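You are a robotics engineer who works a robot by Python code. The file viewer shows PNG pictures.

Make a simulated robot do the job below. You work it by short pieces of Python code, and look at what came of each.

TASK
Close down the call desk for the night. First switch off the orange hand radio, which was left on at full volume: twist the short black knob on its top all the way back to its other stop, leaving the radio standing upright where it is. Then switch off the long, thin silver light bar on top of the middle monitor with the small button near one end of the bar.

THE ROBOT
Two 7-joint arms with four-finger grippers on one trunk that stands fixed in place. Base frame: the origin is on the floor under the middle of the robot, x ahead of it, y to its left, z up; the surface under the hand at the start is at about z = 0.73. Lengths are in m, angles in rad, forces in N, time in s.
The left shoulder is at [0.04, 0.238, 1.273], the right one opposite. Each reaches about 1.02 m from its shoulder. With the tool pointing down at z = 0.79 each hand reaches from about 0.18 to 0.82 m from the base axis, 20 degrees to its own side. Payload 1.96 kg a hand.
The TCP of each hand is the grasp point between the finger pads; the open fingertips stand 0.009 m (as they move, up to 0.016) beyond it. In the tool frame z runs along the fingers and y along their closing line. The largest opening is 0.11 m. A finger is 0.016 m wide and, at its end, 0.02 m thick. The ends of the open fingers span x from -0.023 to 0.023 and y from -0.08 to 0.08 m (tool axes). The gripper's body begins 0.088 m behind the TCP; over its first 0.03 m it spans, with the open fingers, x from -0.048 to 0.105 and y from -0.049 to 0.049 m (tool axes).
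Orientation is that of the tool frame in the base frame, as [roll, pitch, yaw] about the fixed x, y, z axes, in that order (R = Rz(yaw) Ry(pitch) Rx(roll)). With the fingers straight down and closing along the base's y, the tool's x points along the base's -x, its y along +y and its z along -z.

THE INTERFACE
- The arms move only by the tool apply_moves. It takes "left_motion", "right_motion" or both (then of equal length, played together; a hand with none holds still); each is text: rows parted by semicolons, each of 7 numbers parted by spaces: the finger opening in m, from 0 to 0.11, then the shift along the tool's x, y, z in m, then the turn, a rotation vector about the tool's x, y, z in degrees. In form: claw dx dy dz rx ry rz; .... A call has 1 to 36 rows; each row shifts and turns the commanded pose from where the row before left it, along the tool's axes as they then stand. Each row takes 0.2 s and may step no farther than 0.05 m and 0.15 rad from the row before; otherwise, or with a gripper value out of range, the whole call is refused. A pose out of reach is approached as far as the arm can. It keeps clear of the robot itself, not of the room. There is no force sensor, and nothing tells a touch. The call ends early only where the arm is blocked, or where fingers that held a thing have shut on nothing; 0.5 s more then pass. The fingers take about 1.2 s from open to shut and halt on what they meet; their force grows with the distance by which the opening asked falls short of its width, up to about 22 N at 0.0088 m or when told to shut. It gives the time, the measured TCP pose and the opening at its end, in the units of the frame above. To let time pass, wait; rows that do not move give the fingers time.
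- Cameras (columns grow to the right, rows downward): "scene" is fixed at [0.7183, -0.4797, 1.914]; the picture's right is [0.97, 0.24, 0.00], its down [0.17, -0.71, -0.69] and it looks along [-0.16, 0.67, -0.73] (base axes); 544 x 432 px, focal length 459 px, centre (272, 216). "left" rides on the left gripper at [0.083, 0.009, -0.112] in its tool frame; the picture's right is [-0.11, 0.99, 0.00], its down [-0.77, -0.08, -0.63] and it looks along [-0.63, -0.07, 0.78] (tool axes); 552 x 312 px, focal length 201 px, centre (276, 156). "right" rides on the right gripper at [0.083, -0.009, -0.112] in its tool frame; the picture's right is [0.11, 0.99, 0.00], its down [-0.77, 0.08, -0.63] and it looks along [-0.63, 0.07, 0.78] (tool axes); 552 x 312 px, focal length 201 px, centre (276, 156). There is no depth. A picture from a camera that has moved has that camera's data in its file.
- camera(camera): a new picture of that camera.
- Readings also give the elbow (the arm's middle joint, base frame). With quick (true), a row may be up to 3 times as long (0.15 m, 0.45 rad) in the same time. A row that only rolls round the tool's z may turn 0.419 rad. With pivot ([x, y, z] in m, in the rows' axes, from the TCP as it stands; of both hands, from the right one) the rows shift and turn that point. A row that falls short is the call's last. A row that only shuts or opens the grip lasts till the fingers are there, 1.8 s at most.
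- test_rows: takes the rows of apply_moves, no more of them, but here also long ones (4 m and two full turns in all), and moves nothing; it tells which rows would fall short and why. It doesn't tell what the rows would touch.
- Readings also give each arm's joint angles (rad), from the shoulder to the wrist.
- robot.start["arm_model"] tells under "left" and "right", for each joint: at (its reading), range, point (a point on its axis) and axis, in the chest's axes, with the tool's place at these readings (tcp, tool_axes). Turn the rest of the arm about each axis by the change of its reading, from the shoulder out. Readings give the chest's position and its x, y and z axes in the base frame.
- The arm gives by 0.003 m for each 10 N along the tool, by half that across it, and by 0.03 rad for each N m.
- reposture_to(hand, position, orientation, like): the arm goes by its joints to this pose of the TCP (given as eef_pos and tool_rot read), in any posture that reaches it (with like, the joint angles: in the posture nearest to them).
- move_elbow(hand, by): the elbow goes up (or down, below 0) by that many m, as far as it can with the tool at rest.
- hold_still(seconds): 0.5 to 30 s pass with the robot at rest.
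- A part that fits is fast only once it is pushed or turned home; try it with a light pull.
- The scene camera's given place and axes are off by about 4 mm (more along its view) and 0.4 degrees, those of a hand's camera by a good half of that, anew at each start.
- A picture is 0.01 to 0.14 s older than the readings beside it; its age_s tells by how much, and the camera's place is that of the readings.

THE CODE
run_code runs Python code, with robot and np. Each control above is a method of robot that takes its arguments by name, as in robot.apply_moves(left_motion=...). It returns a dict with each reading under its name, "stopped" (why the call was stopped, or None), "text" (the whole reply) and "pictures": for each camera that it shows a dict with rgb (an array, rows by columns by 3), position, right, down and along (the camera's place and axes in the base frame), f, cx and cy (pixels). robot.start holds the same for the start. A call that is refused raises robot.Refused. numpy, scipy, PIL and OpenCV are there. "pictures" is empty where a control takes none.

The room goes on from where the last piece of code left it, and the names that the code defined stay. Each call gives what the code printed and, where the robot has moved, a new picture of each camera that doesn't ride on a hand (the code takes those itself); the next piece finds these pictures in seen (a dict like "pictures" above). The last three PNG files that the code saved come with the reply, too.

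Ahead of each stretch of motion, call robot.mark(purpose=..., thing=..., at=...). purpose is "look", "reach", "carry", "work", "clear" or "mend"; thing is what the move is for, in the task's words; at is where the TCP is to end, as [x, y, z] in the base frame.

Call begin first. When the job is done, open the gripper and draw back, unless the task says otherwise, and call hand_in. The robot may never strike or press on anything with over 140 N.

Request:
begin()

```text
The code runs in /workdir/runs/start0.
time: 0.0
left_eef_pos: [0.3191, 0.1787, 1.5037]
left_tool_rot: [3.141, -0.001, -3.027]
left_finger_gap: 0.1102
left_joint angles: [2.407, 0.634, -1.299, 1.822, -1.796, 2.723, -2.672]
left_elbow: [0.2867, 0.4769, 1.5539]
right_eef_pos: [0.3512, -0.1017, 1.5077]
right_tool_rot: [3.141, 0.0, -3.028]
right_finger_gap: 0.11
right_joint angles: [2.438, 0.471, -1.407, 1.696, -1.665, 2.513, -2.777]
right_elbow: [0.2978, -0.4104, 1.5879]
chest position: [0.0003, 0.0003, 1.273]
chest axes: [[1.0, 0.0, 0.0], [0.0, 1.0, 0.0], [0.0, 0.0, 1.0]]
at 0 s; pictures: scene
```

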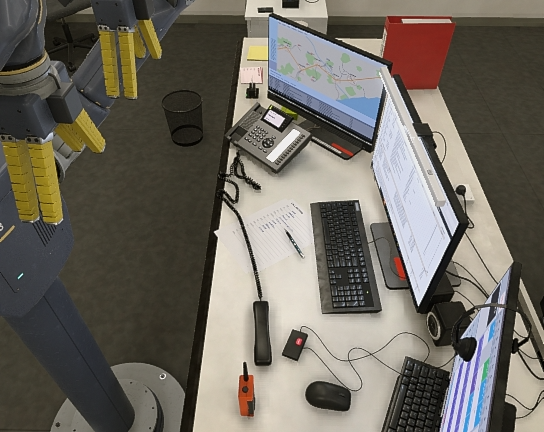

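```python
from PIL import Image
import json
print({k:v for k,v in robot.start.items() if k not in('pictures',)})
P={}
for c in ['scene','left','right']:
    r=robot.camera(camera=c)
    p=r['pictures'][c]; P[c]=p
    print(c,{k:v for k,v in p.items() if k!='rgb'})
    im=Image.fromarray(p['rgb']); im.resize((im.width*2,im.height*2),Image.LANCZOS).save(c+'.png')
```

```text
{'stopped': None, 'text': 'time: 0.0\nleft_eef_pos: [0.3191, 0.1787, 1.5037]\nleft_tool_rot: [3.141, -0.001, -3.027]\nleft_finger_gap: 0.1102\nleft_joint angles: [2.407, 0.634, -1.299, 1.822, -1.796, 2.723, -2.672]\nleft_elbow: [0.2867, 0.4769, 1.5539]\nright_eef_pos: [0.3512, -0.1017, 1.5077]\nright_tool_rot: [3.141, 0.0, -3.028]\nright_finger_gap: 0.11\nright_joint angles: [2.438, 0.471, -1.407, 1.696, -1.665, 2.513, -2.777]\nright_elbow: [0.2978, -0.4104, 1.5879]\nchest position: [0.0003, 0.0003, 1.273]\nchest axes: [[1.0, 0.0, 0.0], [0.0, 1.0, 0.0], [0.0, 0.0, 1.0]]', 'time': 0.0, 'left_eef_pos': [0.3191, 0.1787, 1.5037], 'left_tool_rot': [3.141, -0.001, -3.027], 'left_finger_gap': 0.1102, 'left_joint angles': [2.407, 0.634, -1.299, 1.822, -1.796, 2.723, -2.672], 'left_elbow': [0.2867, 0.4769, 1.5539], 'right_eef_pos': [0.3512, -0.1017, 1.5077], 'right_tool_rot': [3.141, 0.0, -3.028], 'right_finger_gap': 0.11, 'right_joint angles': [2.438, 0.471, -1.407, 1.696, -1.665, 2.513, -2.777], 'right_elbow': [0.2978, -0.4104, 1.5879], 'chest position': [0.0003, 0.0003, 1.273], 'chest axes': [[1.0, 0.0, 0.0], [0.0, 1.0, 0.0], [0.0, 0.0, 1.0]], 'arm_model': {'left': {'at': [2.40611, 0.63338, -1.29905, 1.82212, -1.79647, 2.72306, -2.67227], 'range': [[-1.15192, 2.96706], [-0.40143, 2.56563], [-2.56563, 2.56563], [0.03491, 2.51327], [-2.86234, 2.86234], [-2.86234, 2.86234], [-3.00197, 3.00197]], 'point': [[0.04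, 0.1611, 0.0], [0.04, 0.2383, 0.0], [0.1118, 0.3169, 0.0793], [0.2854, 0.4745, 0.2844], [0.309, 0.3883, 0.3564], [0.3191, 0.1782, 0.4581], [0.3191, 0.1782, 0.4031]], 'axis': [[0.0, -1.0, 0.0], [-0.7415, 0.0, 0.671], [-0.5409, -0.5918, -0.5977], [0.8209, -0.2164, -0.5285], [-0.0432, 0.8992, -0.4353], [0.3, 0.8126, 0.4998], [0.0002, 0.0005, 1.0]], 'slides': [False, False, False, False, False, False, False], 'tcp': [0.3191, 0.1781, 0.2302], 'tool_axes': [[-0.9933, -0.1153, 0.0002], [-0.1153, 0.9933, -0.0004], [-0.0002, -0.0005, -1.0]]}, 'right': {'at': [2.43875, 0.47037, -1.40708, 1.69594, -1.66557, 2.51275, -2.77717], 'range': [[-1.15192, 2.96706], [-0.40143, 2.56563], [-2.56563, 2.56563], [0.03491, 2.51327], [-2.86234, 2.86234], [-2.86234, 2.86234], [-3.00197, 3.00197]], 'point': [[0.04, -0.1611, 0.0], [0.04, -0.2383, 0.0], [0.1165, -0.2985, 0.0903], [0.3004, -0.4098, 0.3158], [0.3301, -0.3189, 0.3793], [0.3514, -0.1019, 0.463], [0.3514, -0.1018, 0.408]], 'axis': [[0.0, -1.0, 0.0], [0.763, 0.0, -0.6463], [0.5762, -0.4532, 0.6802], [-0.8006, -0.1453, 0.5813], [0.0915, 0.9292, 0.3582], [-0.3991, 0.7697, -0.4983], [-0.0006, 0.0021, -1.0]], 'slides': [False, False, False, False, False, False, False], 'tcp': [0.3513, -0.1014, 0.2351], 'tool_axes': [[-0.9935, -0.114, 0.0003], [-0.114, 0.9935, 0.0022], [-0.0006, 0.0021, -1.0]]}}}
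scene {'position': array([ 0.7183, -0.4797,  1.914 ]), 'right': array([0.9715, 0.2372, 0.    ]), 'down': array([ 0.1722, -0.7054, -0.6875]), 'along': array([-0.1631,  0.6679, -0.7262]), 'f': 459.4, 'cx': 272.0, 'cy': 216.0, 'age_s': 0.086}
left {'position': array([0.2368, 0.178 , 1.615 ]), 'right': array([-0.0097,  1.    , -0.0024]), 'down': array([0.7768, 0.009 , 0.6297]), 'along': array([ 0.6297,  0.0043, -0.7768]), 'f': 200.8, 'cx': 276.0, 'cy': 156.0, 'age_s': 0.04}
right {'position': array([ 0.2702, -0.1192,  1.6209]), 'right': array([-0.218 ,  0.9759,  0.0019]), 'down': array([0.7584, 0.1683, 0.6297]), 'along': array([ 0.6143,  0.1388, -0.7768]), 'f': 200.8, 'cx': 276.0, 'cy': 156.0, 'age_s': 0.051}
at 0 s; pictures: scene.png, left.png, right.png
```

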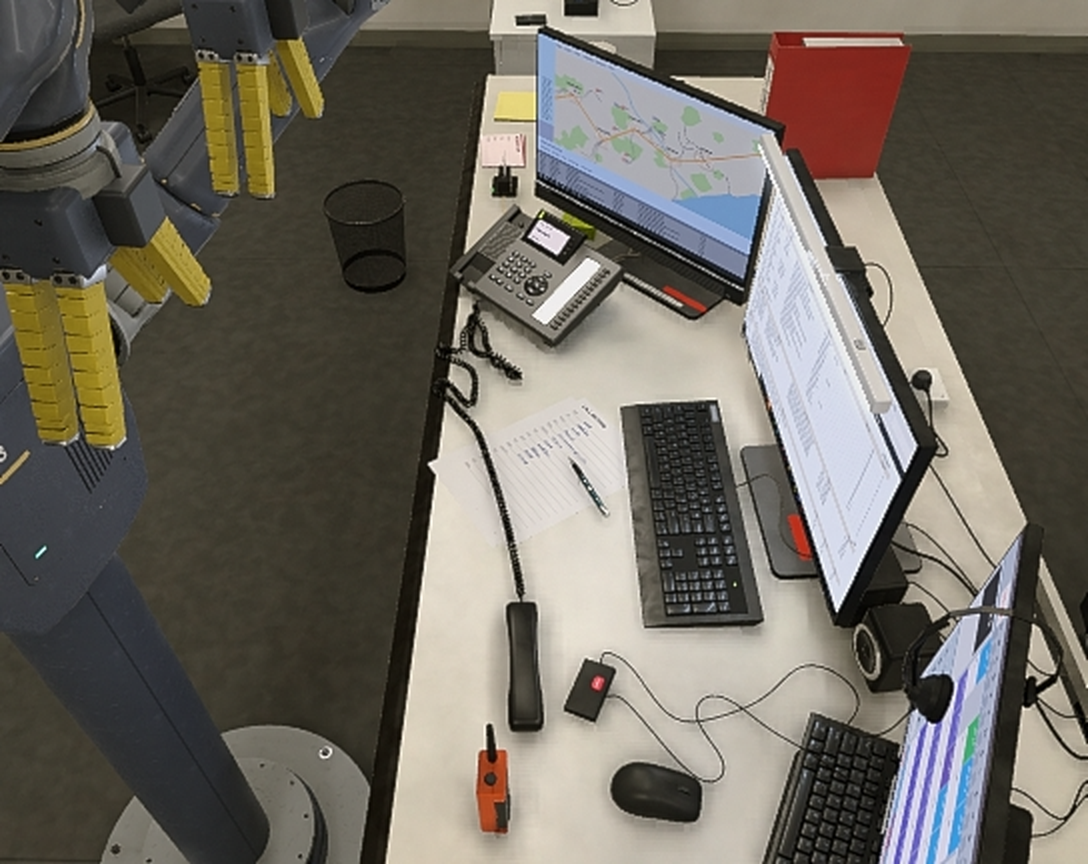

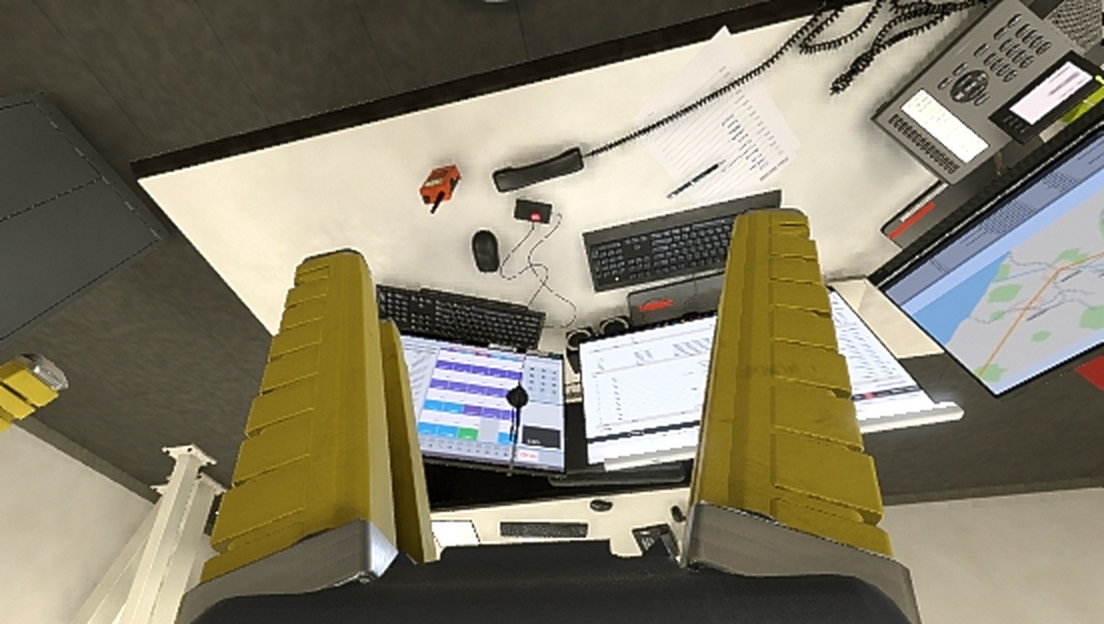

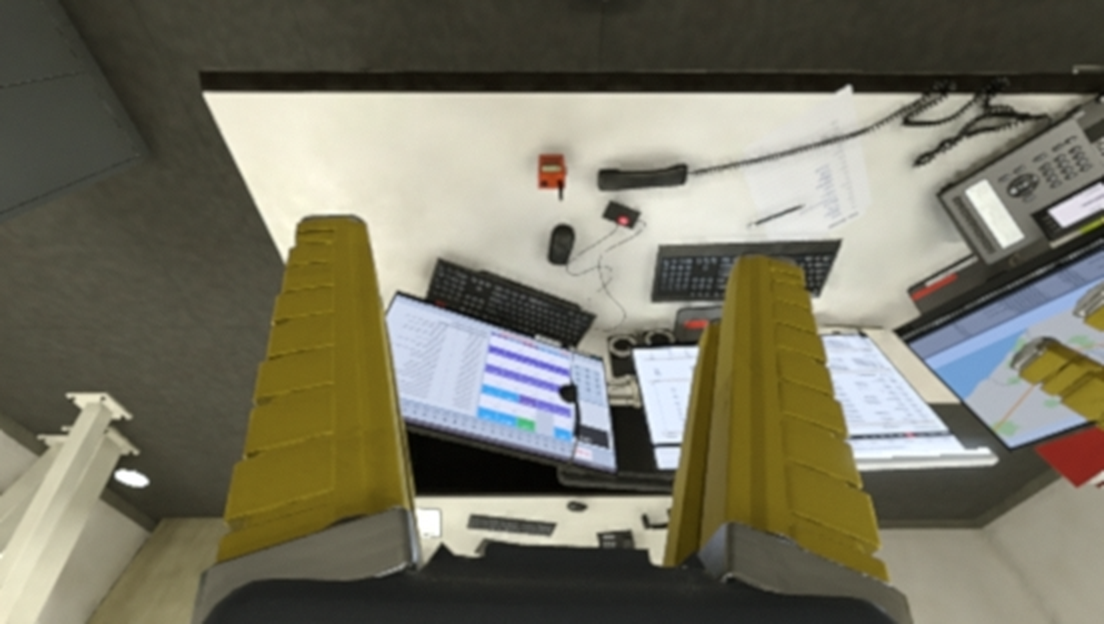

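```python
from scipy.spatial.transform import Rotation as Rot
from PIL import ImageDraw
def crop(p,box,s,name,grid=10):
    im=Image.fromarray(p['rgb']).crop(box); im=im.resize((im.width*s,im.height*s),Image.BICUBIC)
    d=ImageDraw.Draw(im)
    if grid:
        for x in range((box[0]//grid+1)*grid,box[2],grid):
            d.line([((x-box[0])*s,0),((x-box[0])*s,6)],fill=(0,255,0)); d.text(((x-box[0])*s+2,6),str(x),fill=(0,200,0))
        for y in range((box[1]//grid+1)*grid,box[3],grid):
            d.line([(0,(y-box[1])*s),(6,(y-box[1])*s)],fill=(0,255,0)); d.text((8,(y-box[1])*s-4),str(y),fill=(0,200,0))
    if name: im.save(name)
    return im
def ray(p,u,v):
    d=p['along']+p['right']*(u-p['cx'])/p['f']+p['down']*(v-p['cy'])/p['f']
    return np.array(p['position']),d/np.linalg.norm(d)
def onz(p,u,v,z):
    o,d=ray(p,u,v); return o+d*(z-o[2])/d[2]
def proj(p,X):
    w=np.array(X)-p['position']; return np.array([p['cx']+p['f']*w@p['right']/(w@p['along']),p['cy']+p['f']*w@p['down']/(w@p['along'])])
def tri(obs):
    A=np.zeros((3,3));b=np.zeros(3)
    for p,u,v in obs:
        o,d=ray(p,u,v);M=np.eye(3)-np.outer(d,d);A+=M;b+=M@o
    X=np.linalg.solve(A,b)
    return X,[np.round(proj(p,X)-[u,v],1) for p,u,v in obs]
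np.set_printoptions(precision=4,suppress=True)
crop(P['scene'],(215,350,285,425),12,'a.png')
crop(P['scene'],(370,55,480,225),6,'b.png')
a=crop(P['left'],(200,72,245,117),12,None); b=crop(P['right'],(255,65,300,110),12,None)
im=Image.new('RGB',(a.width*2,a.height)); im.paste(a,(0,0)); im.paste(b,(a.width,0)); im.save('c.png')
```

```text
at 0 s; pictures: a.png, b.png, c.png
```

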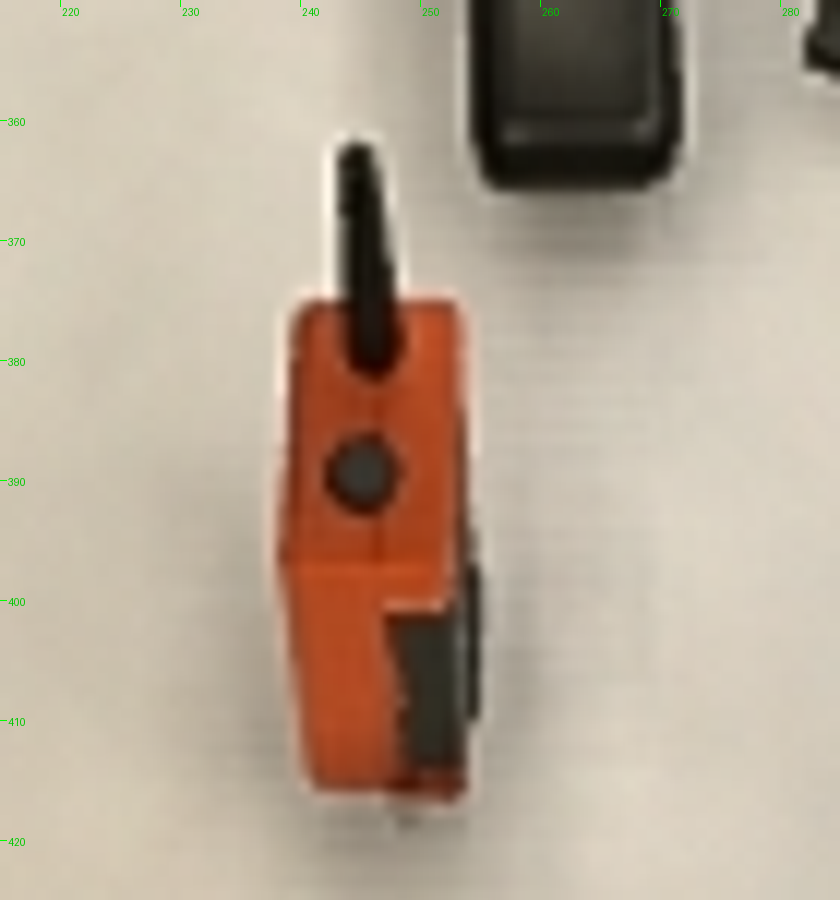

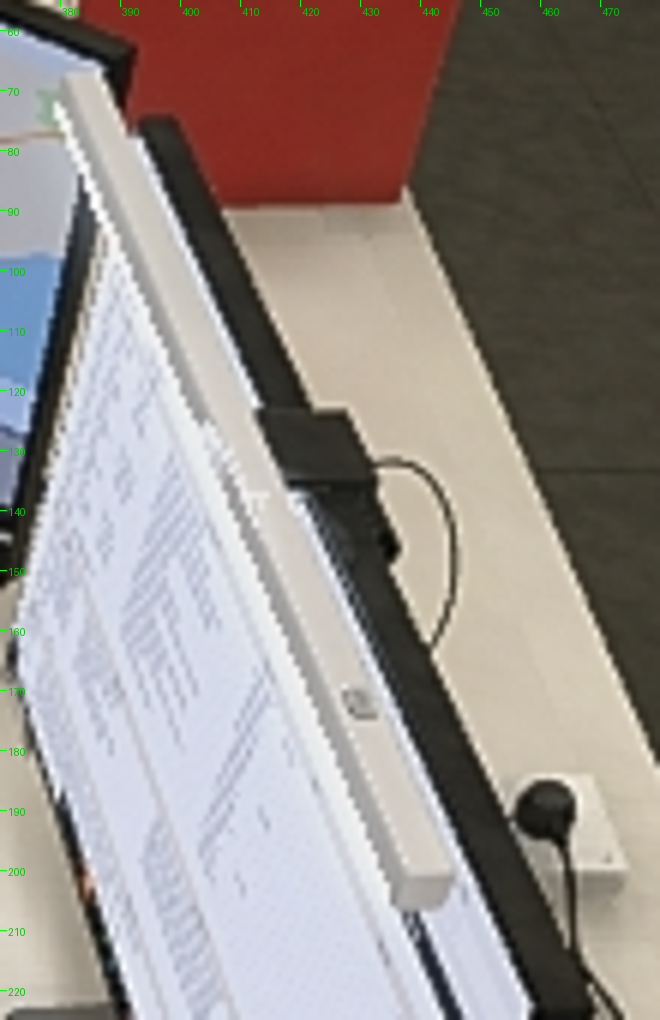

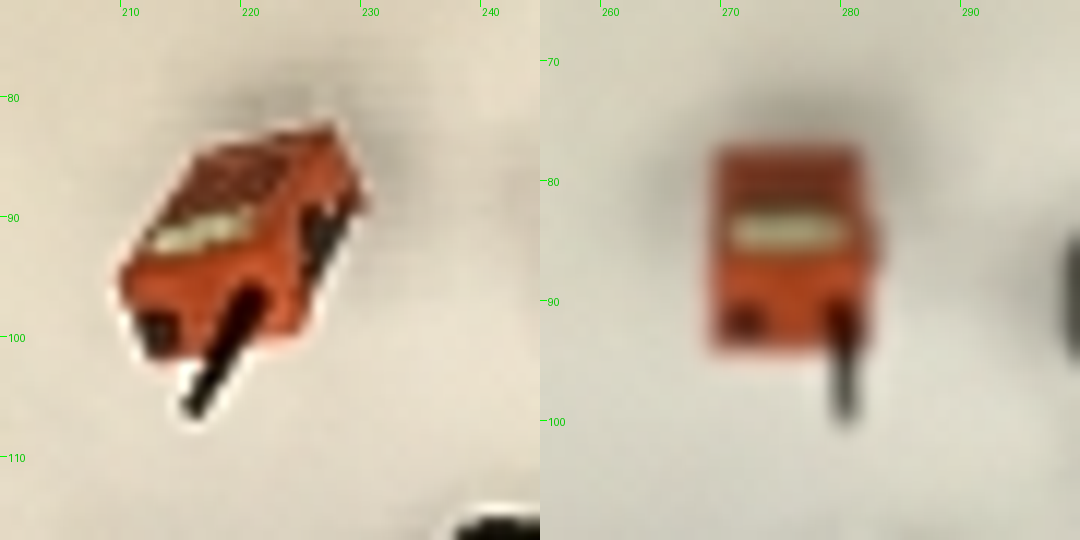

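```python
S,L,R=P['scene'],P['left'],P['right']
print('knob top',tri([(S,245.2,389.2),(L,212.8,100.2),(R,272,92.3)]))
print('ant tip',tri([(S,244.6,362.5),(L,216,106),(R,280.4,99.5)]))
print('ant base',tri([(S,246.1,379),(L,221,96.8),(R,280,91)]))
print('top front right',tri([(S,238.4,397),(L,209.8,95),(R,269.2,87.5)]))
print('top back left',tri([(S,253.3,375),(L,224.7,99.8),(R,282.3,94.2)]))
print('top front left',tri([(S,239.6,375),(L,223,92.3)]))
print('bottom front right',tri([(S,241,415.8),(L,216.3,85.2),(R,269.6,77.2)]))
for nm,uv in dict(fr=(238.4,397),br=(252.5,397),bl=(253.3,375),fl=(239.6,375)).items(): print(nm,onz(S,*uv,0.84))
crop(L,(290,195,490,245),5,'a.png');crop(R,(315,200,510,250),5,'b.png')
```

```text
knob top (array([ 0.5582, -0.0682,  0.8754]), [array([ 1.6, -0.7]), array([-0.9, -0.7]), array([ 0.2, -0.1])])
ant tip (array([ 0.5505, -0.0381,  0.9441]), [array([ 1.3, -0.4]), array([-0.8, -0.6]), array([ 0.3, -0.1])])
ant base (array([ 0.5512, -0.0383,  0.8607]), [array([ 1.6, -0.7]), array([-0.8, -0.5]), array([ 0.2, -0.3])])
top front right (array([ 0.5462, -0.082 ,  0.8584]), [array([ 2., -1.]), array([-0.9, -0.3]), array([ 0.2, -0.8])])
top back left (array([ 0.5638, -0.0256,  0.8591]), [array([ 0.9, -0.2]), array([-0.6, -0.5]), array([0.3, 0.1])])
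top front left (array([ 0.5331, -0.0293,  0.8553]), [array([ 1.9, -1. ]), array([-0.9, -1. ])])
bottom front right (array([ 0.5465, -0.0832,  0.7446]), [array([ 1.7, -0.8]), array([-0.8, -0.7]), array([ 0.1, -0.1])])
fr [ 0.5392 -0.0783  0.84  ]
br [ 0.5713 -0.0705  0.84  ]
bl [ 0.559  -0.0184  0.84  ]
fl [ 0.5267 -0.0263  0.84  ]
at 0 s; pictures: a.png, b.png
```

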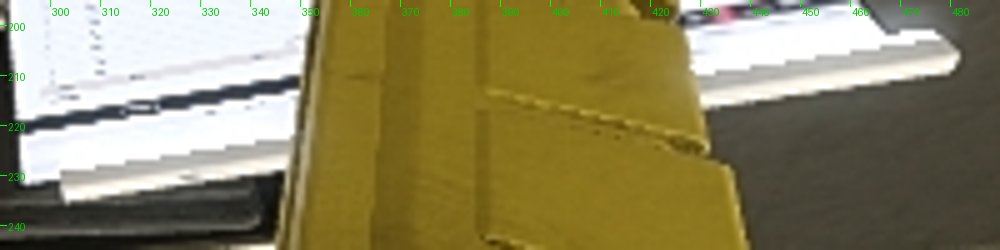

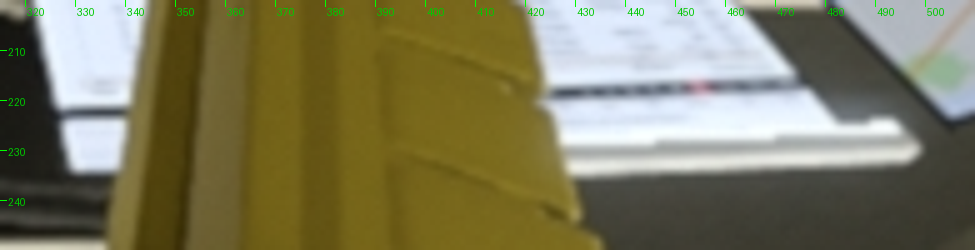

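```python
crop(S,(0,60,130,240),6,'a.png');crop(S,(80,0,190,110),8,'b.png');crop(L,(80,90,470,312),3,'c.png',20)
```

```text
at 0 s; pictures: a.png, b.png, c.png
```

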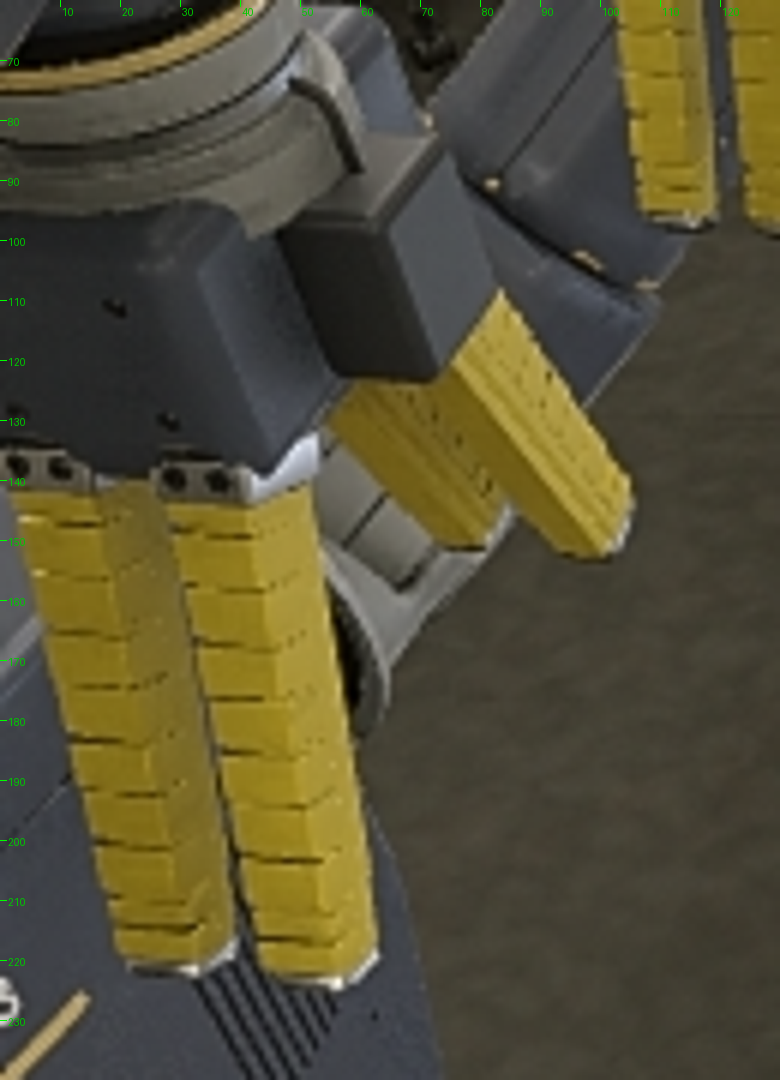

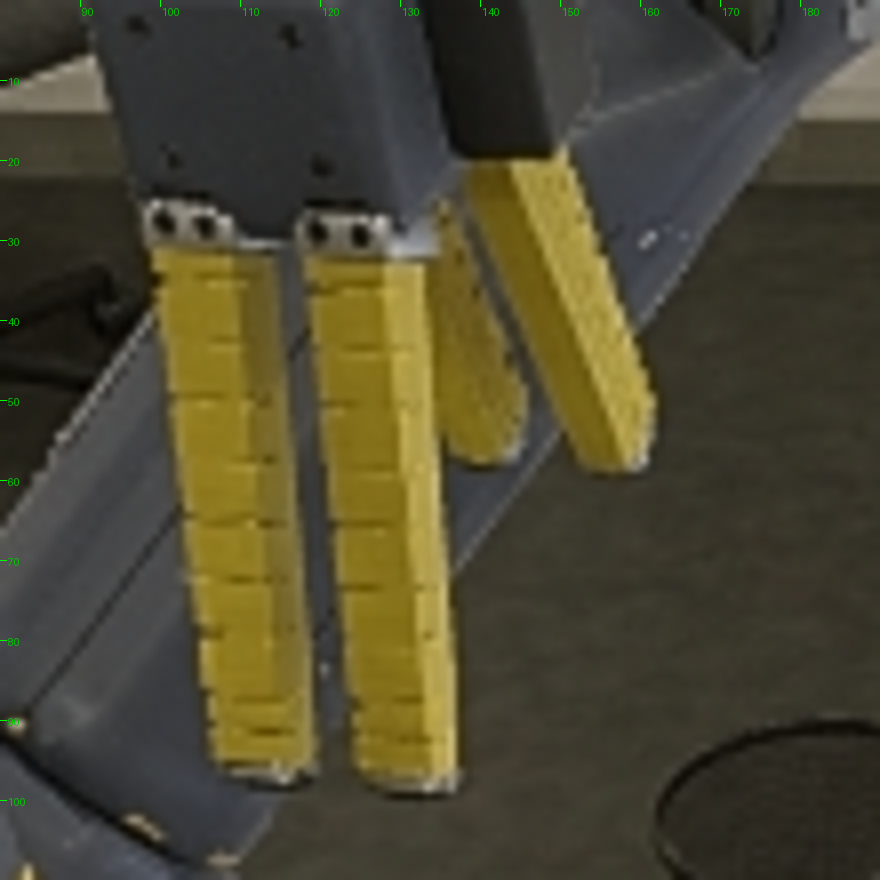

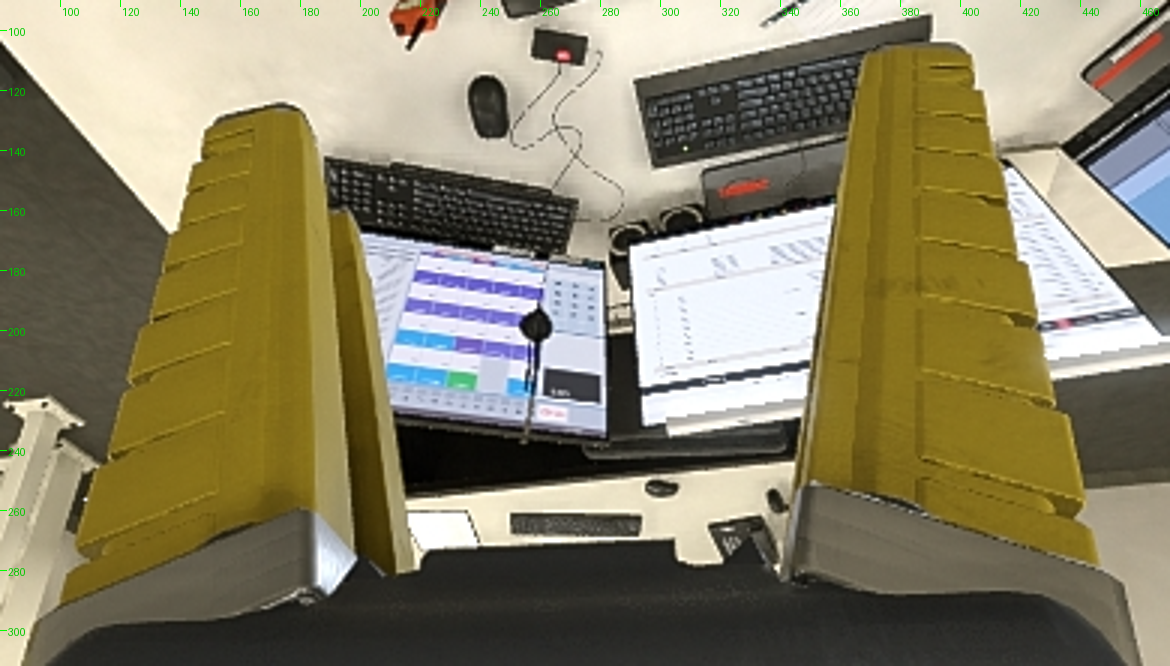

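```python
def Rm(rpy): return Rot.from_euler('xyz',rpy).as_matrix()
st=robot.start
pose={h:(np.array(st[h+'_eef_pos']),Rm(st[h+'_tool_rot'])) for h in('left','right')}
def intool(p,u,v,ps,x=0.023):
    o,d=ray(p,u,v); o=ps[1].T@(o-ps[0]); d=ps[1].T@d
    return o+d*(x-o[0])/d[0]
for uv in [(349,251),(386,258),(445,277),(368,108),(372,105),(403,108),(362,150),(413,141),(422,177),(180,128),(149,132),(182,260),(101,288)]:
    print(uv,intool(L,*uv,pose['left']))
print('button',tri([(S,429.7,171.6),(L,328,230.3)]))
print('bar end near top front',tri([(S,436.5,201),(L,302.5,232.5)]))
print('bar end near top back',tri([(S,445,200.5),(L,302.7,235.5)]))
print('bar far top back',tri([(S,386.5,67),(L,481,209),(R,497.5,232)]))
print('bar far top front',tri([(S,380.3,67.5),(L,482,206),(R,499,229)]))
def Rdown(yawdeg):
    return Rm([np.pi,0,np.radians(yawdeg)])
def rows_from(ps,poses,claws):
    p,Rr=ps; out=[]
    for (q,Q),c in zip(poses,claws):
        d=Rr.T@(q-p); rv=Rot.from_matrix(Rr.T@Q).as_rotvec(degrees=True)
        out.append('%.4f %.5f %.5f %.5f %.3f %.3f %.3f'%(c,*d,*rv)); p,Rr=q,Q
    return '; '.join(out)
K=np.array([0.556,-0.068,0.872])
def at_knob(yaw,z,K_=None,off=0.016):
    K_=K if K_ is None else K_
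    Q=Rdown(yaw); q=np.array([K_[0],K_[1],z])-Q[:,0]*off
    return q,Q
ps=[at_knob(110,1.05),at_knob(50,0.97),at_knob(50,0.875),at_knob(105,0.875),at_knob(163,0.875)]
r=robot.test_rows(right_motion=rows_from(pose['right'],ps,[0.03]*5)); print(r['text'])
```

```text
(349, 251) [ 0.023   0.0234 -0.0838]
(386, 258) [ 0.023   0.0327 -0.0862]
(445, 277) [ 0.023   0.0448 -0.0913]
(368, 108) [0.023  0.0577 0.0004]
(372, 105) [0.023  0.0612 0.0038]
(403, 108) [ 0.023   0.076  -0.0035]
(362, 150) [ 0.023   0.0415 -0.0388]
(413, 141) [ 0.023   0.0655 -0.0353]
(422, 177) [ 0.023   0.0574 -0.0576]
(180, 128) [ 0.023  -0.0581 -0.0028]
(149, 132) [ 0.023  -0.0778 -0.0043]
(182, 260) [ 0.023  -0.0259 -0.0842]
(101, 288) [ 0.023  -0.047  -0.0909]
button (array([0.8771, 0.3644, 1.2334]), [array([ 0.1, -0.2]), array([-0.1, -0.1])])
bar end near top front (array([0.8932, 0.276 , 1.2314]), [array([ 0.6, -0.9]), array([-0.4, -0.5])])
bar end near top back (array([0.9098, 0.2783, 1.2339]), [array([ 0.4, -0.7]), array([-0.3, -0.4])])
bar far top back (array([0.7508, 0.816 , 1.2315]), [array([0.4, 0.2]), array([-1.1, -0.4]), array([1.3, 0.4])])
bar far top front (array([0.7337, 0.8059, 1.2323]), [array([0.5, 0.4]), array([-1.5, -0.6]), array([2. , 0.7])])
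every row is in reach
at 0 s; pictures: scene
```

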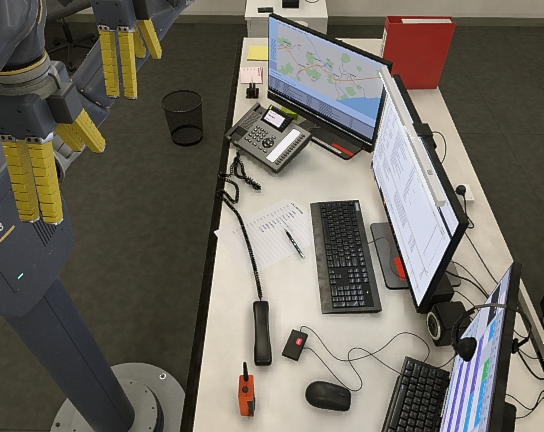

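```python
from scipy.spatial.transform import Slerp
gap={'left':0.11,'right':0.11}
last=st
def upd(r):
    global last
    last=r
    for h in('left','right'):
        pose[h]=(np.array(r[h+'_eef_pos']),Rm(r[h+'_tool_rot']))
def profile(n):
    w=np.ones(n); k=min(3,n//3)
    for i in range(k): w[i]=w[-1-i]=(i+1)/(k+1)
    return np.cumsum(w)/w.sum()
def line(ps,tgt,v=0.045,w=0.135,nmin=1):
    rv=Rot.from_matrix(ps[1].T@tgt[1]).as_rotvec(); D=np.linalg.norm(tgt[0]-ps[0]); A=np.linalg.norm(rv)
    n=nmin
    while True:
        s=profile(n); m=np.diff(np.r_[0,s]).max()
        if m*D<=v and m*A<=w: break
        n+=1
    return [(ps[0]+t*(tgt[0]-ps[0]),ps[1]@Rot.from_rotvec(rv*t).as_matrix()) for t in s],s
def play(h,poses,claws):
    r=robot.apply_moves(**{h+'_motion':rows_from(pose[h],poses,claws)}); upd(r); gap[h]=claws[-1]
    print('t',r['time'],'stopped',r['stopped'],r[h+'_eef_pos'],np.degrees(r[h+'_tool_rot']).round(1),r[h+'_finger_gap'],r[h+'_joint angles'],list(r['pictures']))
    return r
def go(h,tgt,claw=None,**k):
    ps,s=line(pose[h],tgt,**k); c=gap[h] if claw is None else claw
    return play(h,ps,[gap[h]+t*(c-gap[h]) for t in s])
def cam(c,name=None,s=2):
    r=robot.camera(camera=c); p=r['pictures'][c]
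    if name: crop(p,(0,0,p['rgb'].shape[1],p['rgb'].shape[0]),s,name,50)
    return p
robot.mark(purpose='reach',thing='black knob of the orange hand radio',at=[float(x) for x in at_knob(50,0.875)[0]])
r=go('right',at_knob(88,0.99),0.03)
R1=cam('right','a.png')
print(proj(R1,K))
```

```text
t 3.7 stopped None [0.5546, -0.0815, 0.9904] [-179.9    0.1   87.9] 0.0314 [1.433, 0.471, -1.525, 1.82, -2.32, 1.932, -0.817] []
[276.5861  73.5027]
at 4 s; pictures: scene, a.png
```

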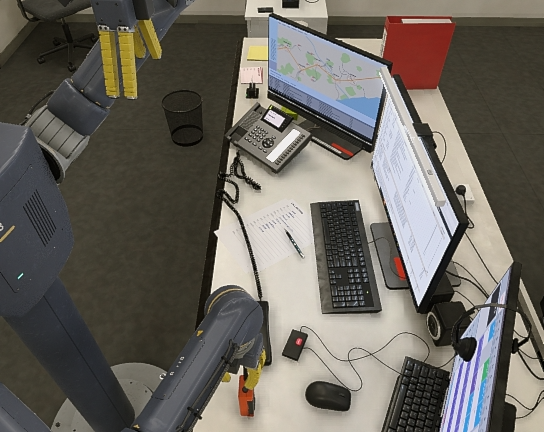

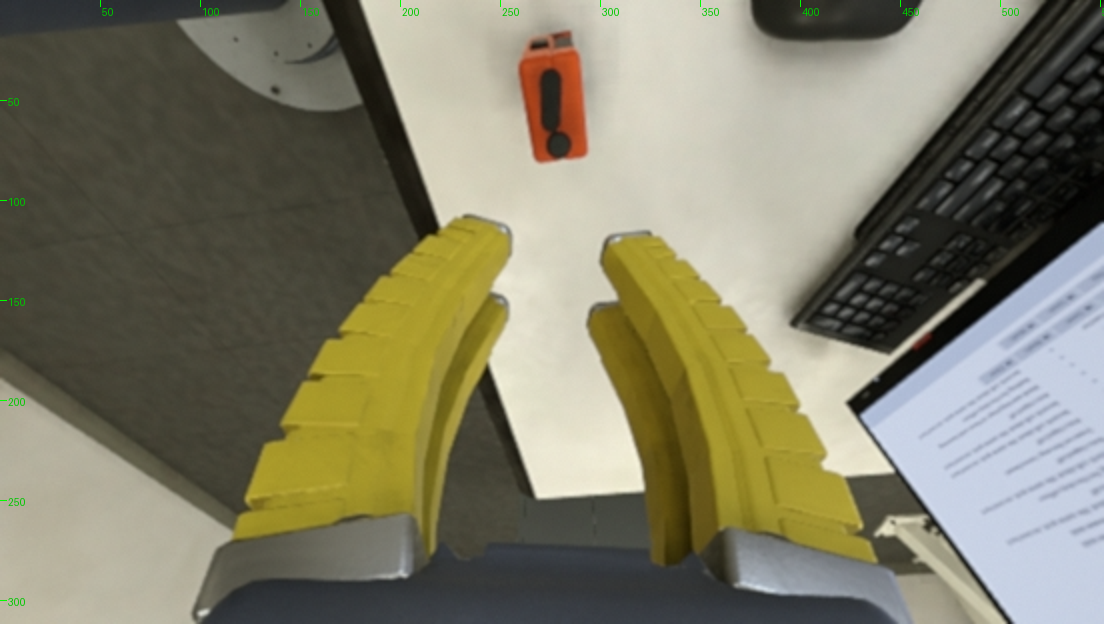

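```python
def avgcam(c,n=4):
    ps=[robot.camera(camera=c)['pictures'][c] for i in range(n)]
    p=dict(ps[0]); p['rgb']=np.mean([q['rgb'] for q in ps],0).round().astype(np.uint8); return p
R1=avgcam('right'); pose1=pose['right']
crop(R1,(240,10,315,90),12,'a.png'); crop(R1,(215,95,345,175),8,'b.png')
L1=avgcam('left'); S1=avgcam('scene')
a=crop(L1,(170,72,250,152),7,None); b=crop(S1,(205,345,285,425),7,None)
im=Image.new('RGB',(a.width*2,a.height)); im.paste(a,(0,0)); im.paste(b,(a.width,0)); im.save('c.png')
print(at_knob(88,0.99)[0], robot.camera(camera='right')['text'])
```

```text
[ 0.5554 -0.084   0.99  ] taken
at 4 s; pictures: a.png, b.png, c.png
```

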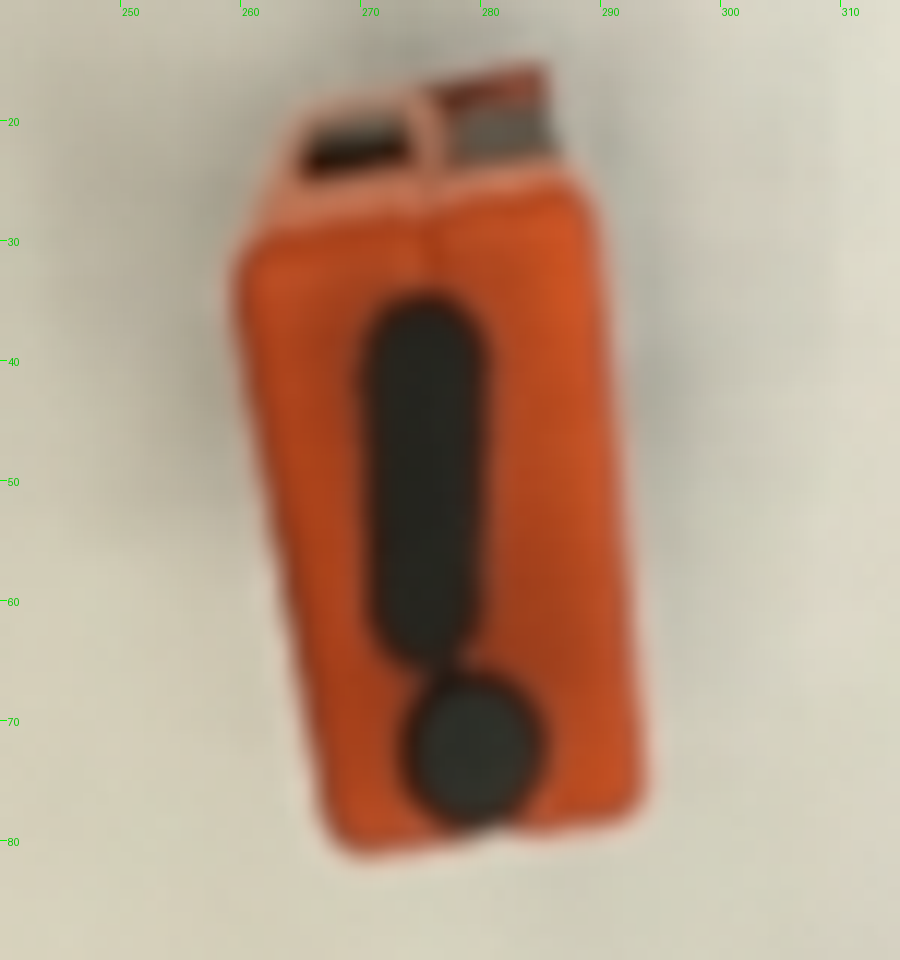

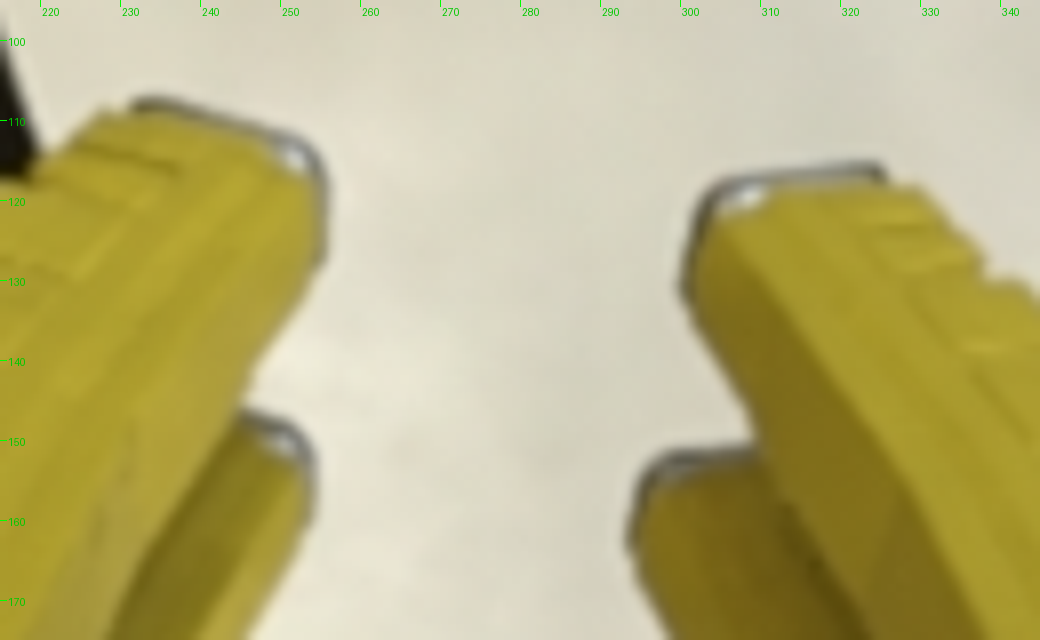

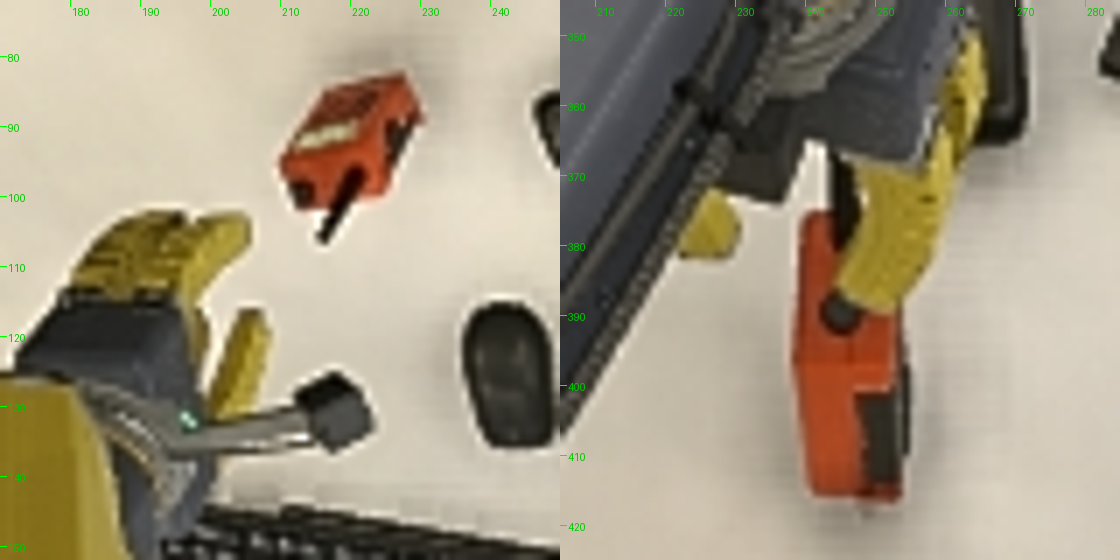

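```python
print('knob top',tri([(S,245.2,389.2),(L,212.8,100.2),(R,272,92.3)]+[(R1,279.5,73.3)]*8))
print('ant tip',tri([(S,244.6,363),(L,216,106),(R,280.4,99.5)]+[(R1,275.2,60.7)]*8))
print('ant base',tri([(S,246.1,379),(L,221,96.8),(R,280,91)]+[(R1,275.4,40)]*8))
for z in(0.868,0.872,0.876): print(z,onz(R1,279.5,73.3,z),np.linalg.norm(onz(R1,273.4,72.3,z)-onz(R1,285.6,72.3,z)))
for uv in [(258.8,30),(289.3,25),(294.2,78.5),(267.3,82)]: print(onz(R1,*uv,0.857))
print('ant w',np.linalg.norm(onz(R1,270,40,.858)-onz(R1,280.8,40,.858)),np.linalg.norm(onz(R1,270.5,60,.94)-onz(R1,280,60,.94)))
for uv,x in [((232,107),.023),((252,112.5),.023),((256,121),.015),((305,117),.023),((325,115),.023),((300.5,127),.015),((250,147.5),-.007),((254.5,155),-.015),((297,151.5),-.007),((293.5,160),-.015)]:
    print(uv,intool(R1,*uv,pose1,x))
```

```text
knob top (array([ 0.559 , -0.0674,  0.8733]), [array([ 2. , -0.6]), array([-0.5, -0.7]), array([ 0.4, -0.1]), array([-0.1,  0.2]), array([-0.1,  0.2]), array([-0.1,  0.2]), array([-0.1,  0.2]), array([-0.1,  0.2]), array([-0.1,  0.2]), array([-0.1,  0.2]), array([-0.1,  0.2])])
ant tip (array([ 0.5523, -0.038 ,  0.9414]), [array([ 2.2, -0.2]), array([-0.6, -0.4]), array([0.2, 0.1]), array([-0.5,  0.1]), array([-0.5,  0.1]), array([-0.5,  0.1]), array([-0.5,  0.1]), array([-0.5,  0.1]), array([-0.5,  0.1]), array([-0.5,  0.1]), array([-0.5,  0.1])])
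ant base (array([ 0.5523, -0.0378,  0.859 ]), [array([ 2.1, -0.5]), array([-0.5, -0.4]), array([ 0.3, -0.2]), array([-0.3,  0.1]), array([-0.3,  0.1]), array([-0.3,  0.1]), array([-0.3,  0.1]), array([-0.3,  0.1]), array([-0.3,  0.1]), array([-0.3,  0.1]), array([-0.3,  0.1])])
0.868 [ 0.5594 -0.0687  0.868 ] 0.013734194967186843
0.872 [ 0.5592 -0.0676  0.872 ] 0.013500222310164827
0.876 [ 0.5591 -0.0664  0.876 ] 0.01326624965314292
[ 0.5347 -0.03    0.857 ]
[ 0.566  -0.0234  0.857 ]
[ 0.5779 -0.0768  0.857 ]
[ 0.5458 -0.0832  0.857 ]
ant w 0.011547618888183741 0.007149353986670705
(232, 107) [ 0.023  -0.0291  0.0078]
(252, 112.5) [ 0.023  -0.0158  0.0029]
(256, 121) [ 0.015  -0.0133  0.0068]
(305, 117) [0.023  0.0181 0.0037]
(325, 115) [0.023  0.0324 0.0093]
(300.5, 127) [0.015  0.0167 0.0043]
(250, 147.5) [-0.007  -0.0166  0.006 ]
(254.5, 155) [-0.015  -0.0132  0.0075]
(297, 151.5) [-0.007   0.0183  0.0059]
(293.5, 160) [-0.015   0.0169  0.0053]
at 4 s; pictures: none, as the robot has not moved
```

```python
K=np.array([0.5572,-0.0678,0.873])
r=go('right',at_knob(50,0.897),0.026,v=0.03)
R2=avgcam('right'); pose2=pose['right']; print(at_knob(50,0.897)[0])
crop(R2,(200,30,350,175),7,'a.png')
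L2=avgcam('left'); S2=avgcam('scene')
def side(Lp,Sp,name='c.png'):
    a=crop(Lp,(185,72,245,132),9,None); b=crop(Sp,(215,365,275,425),9,None)
    im=Image.new('RGB',(a.width*2,a.height)); im.paste(a,(0,0)); im.paste(b,(a.width,0)); im.save(name)
side(L2,S2)
crop(R2,(0,0,552,312),2,'b.png',50)
```

```text
t 5.5 stopped None [0.5472, -0.08, 0.8966] [179.9  -0.1  50.1] 0.0284 [1.199, 0.456, -1.449, 1.78, -2.538, 1.941, -0.206] []
[ 0.5469 -0.0801  0.897 ]
at 6 s; pictures: scene, a.png, c.png, b.png
```

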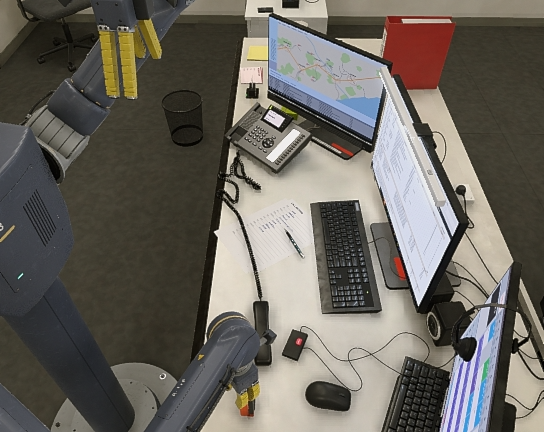

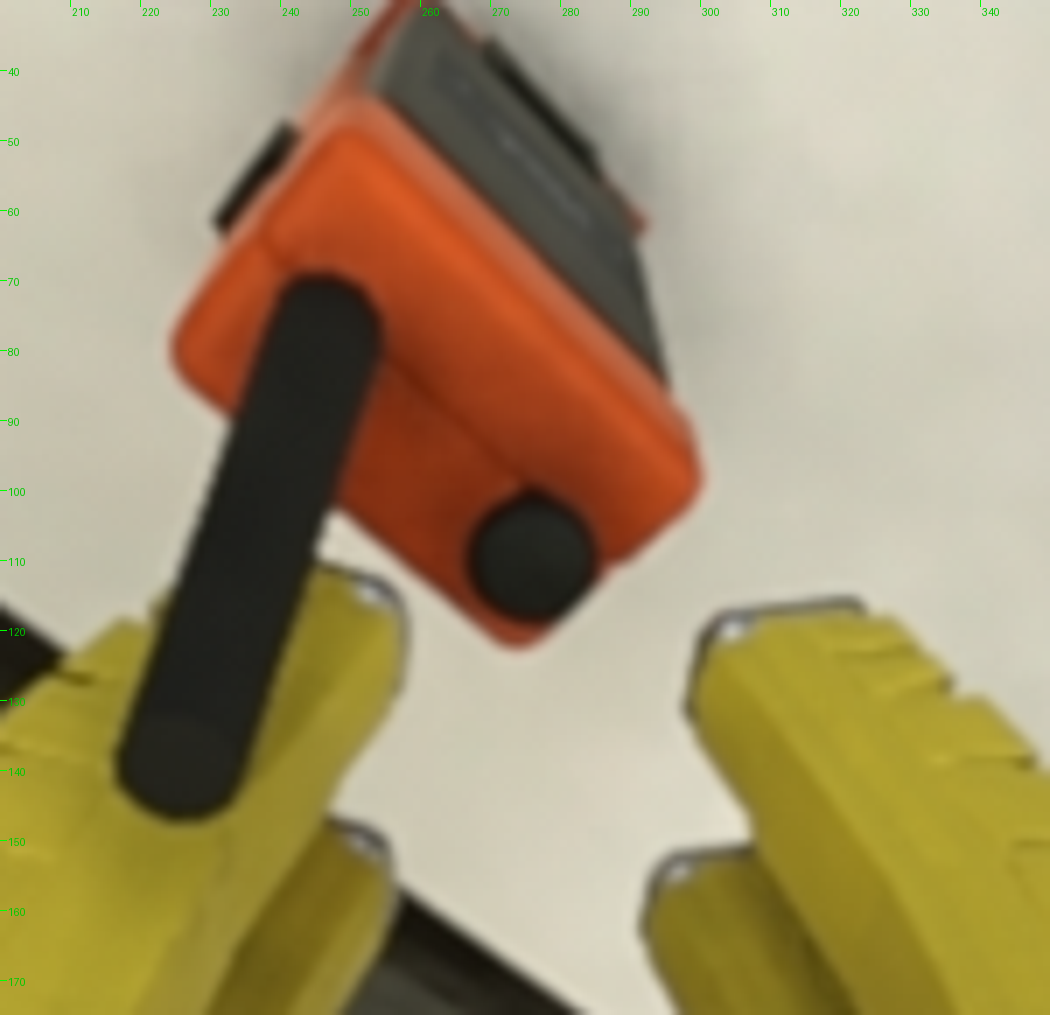

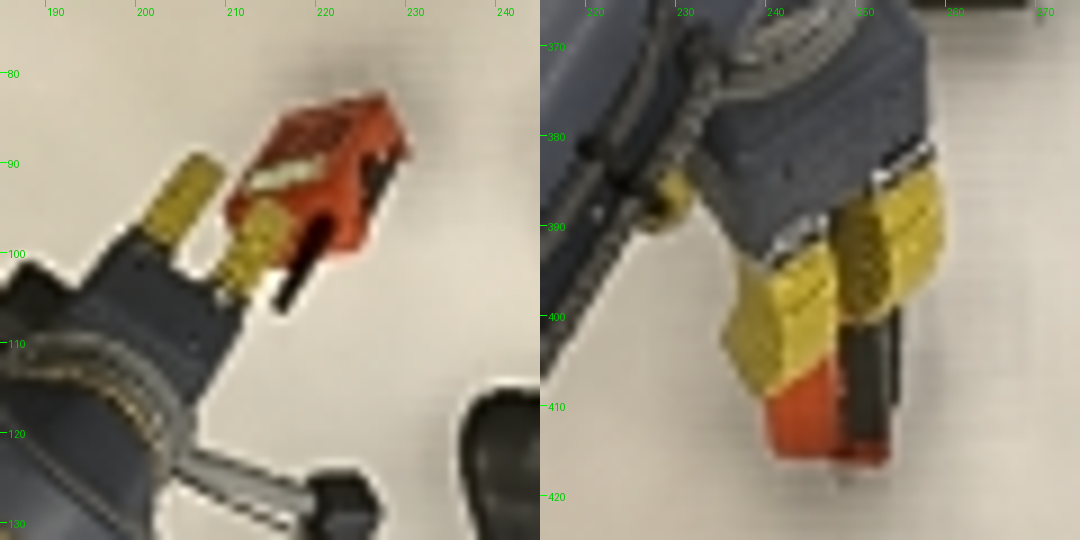

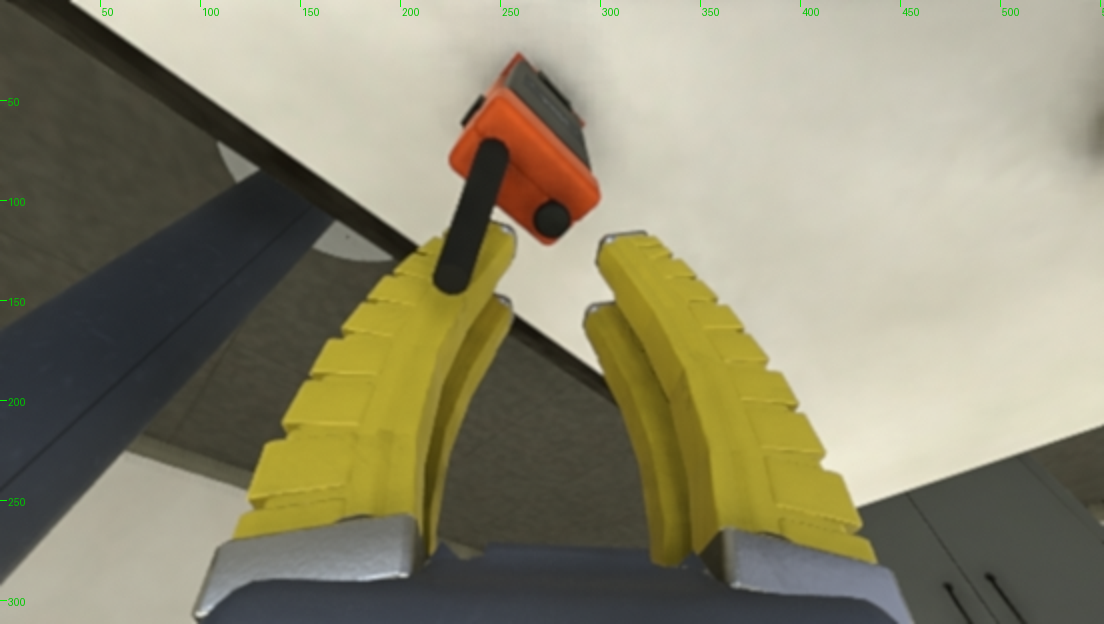

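```python
def enh(p,g=3.0):
    q=dict(p); q['rgb']=np.clip(p['rgb'].astype(float)*g,0,255).astype(np.uint8); return q
a=crop(enh(R2,4),(258,92,294,128),15,None,5); b=crop(enh(R1,3),(262,55,298,91),15,None,5)
im=Image.new('RGB',(a.width*2,a.height)); im.paste(a,(0,0)); im.paste(b,(a.width,0)); im.save('a.png')
print(tri([(R1,279.5,73.3),(R2,275.8,110.7)]))
print(tri([(R1,275.2,60.7),(R2,225.6,138.3)]))
print(tri([(R1,275.4,40),(R2,246.2,76.5)]))
print(tri([(R1,275.2,27.5),(R2,237.3,62.5)]))
```

```text
(array([ 0.559 , -0.0672,  0.8713]), [array([-0.1, -0.6]), array([0.6, 0.5])])
(array([ 0.5527, -0.0386,  0.9377]), [array([-0.1, -0.4]), array([0.5, 0.4])])
(array([ 0.5526, -0.0376,  0.8584]), [array([-0. , -0.1]), array([0.1, 0.1])])
(array([ 0.5516, -0.0273,  0.8521]), [array([-0. ,  0.1]), array([-0.1, -0.2])])
at 6 s; pictures: a.png
```

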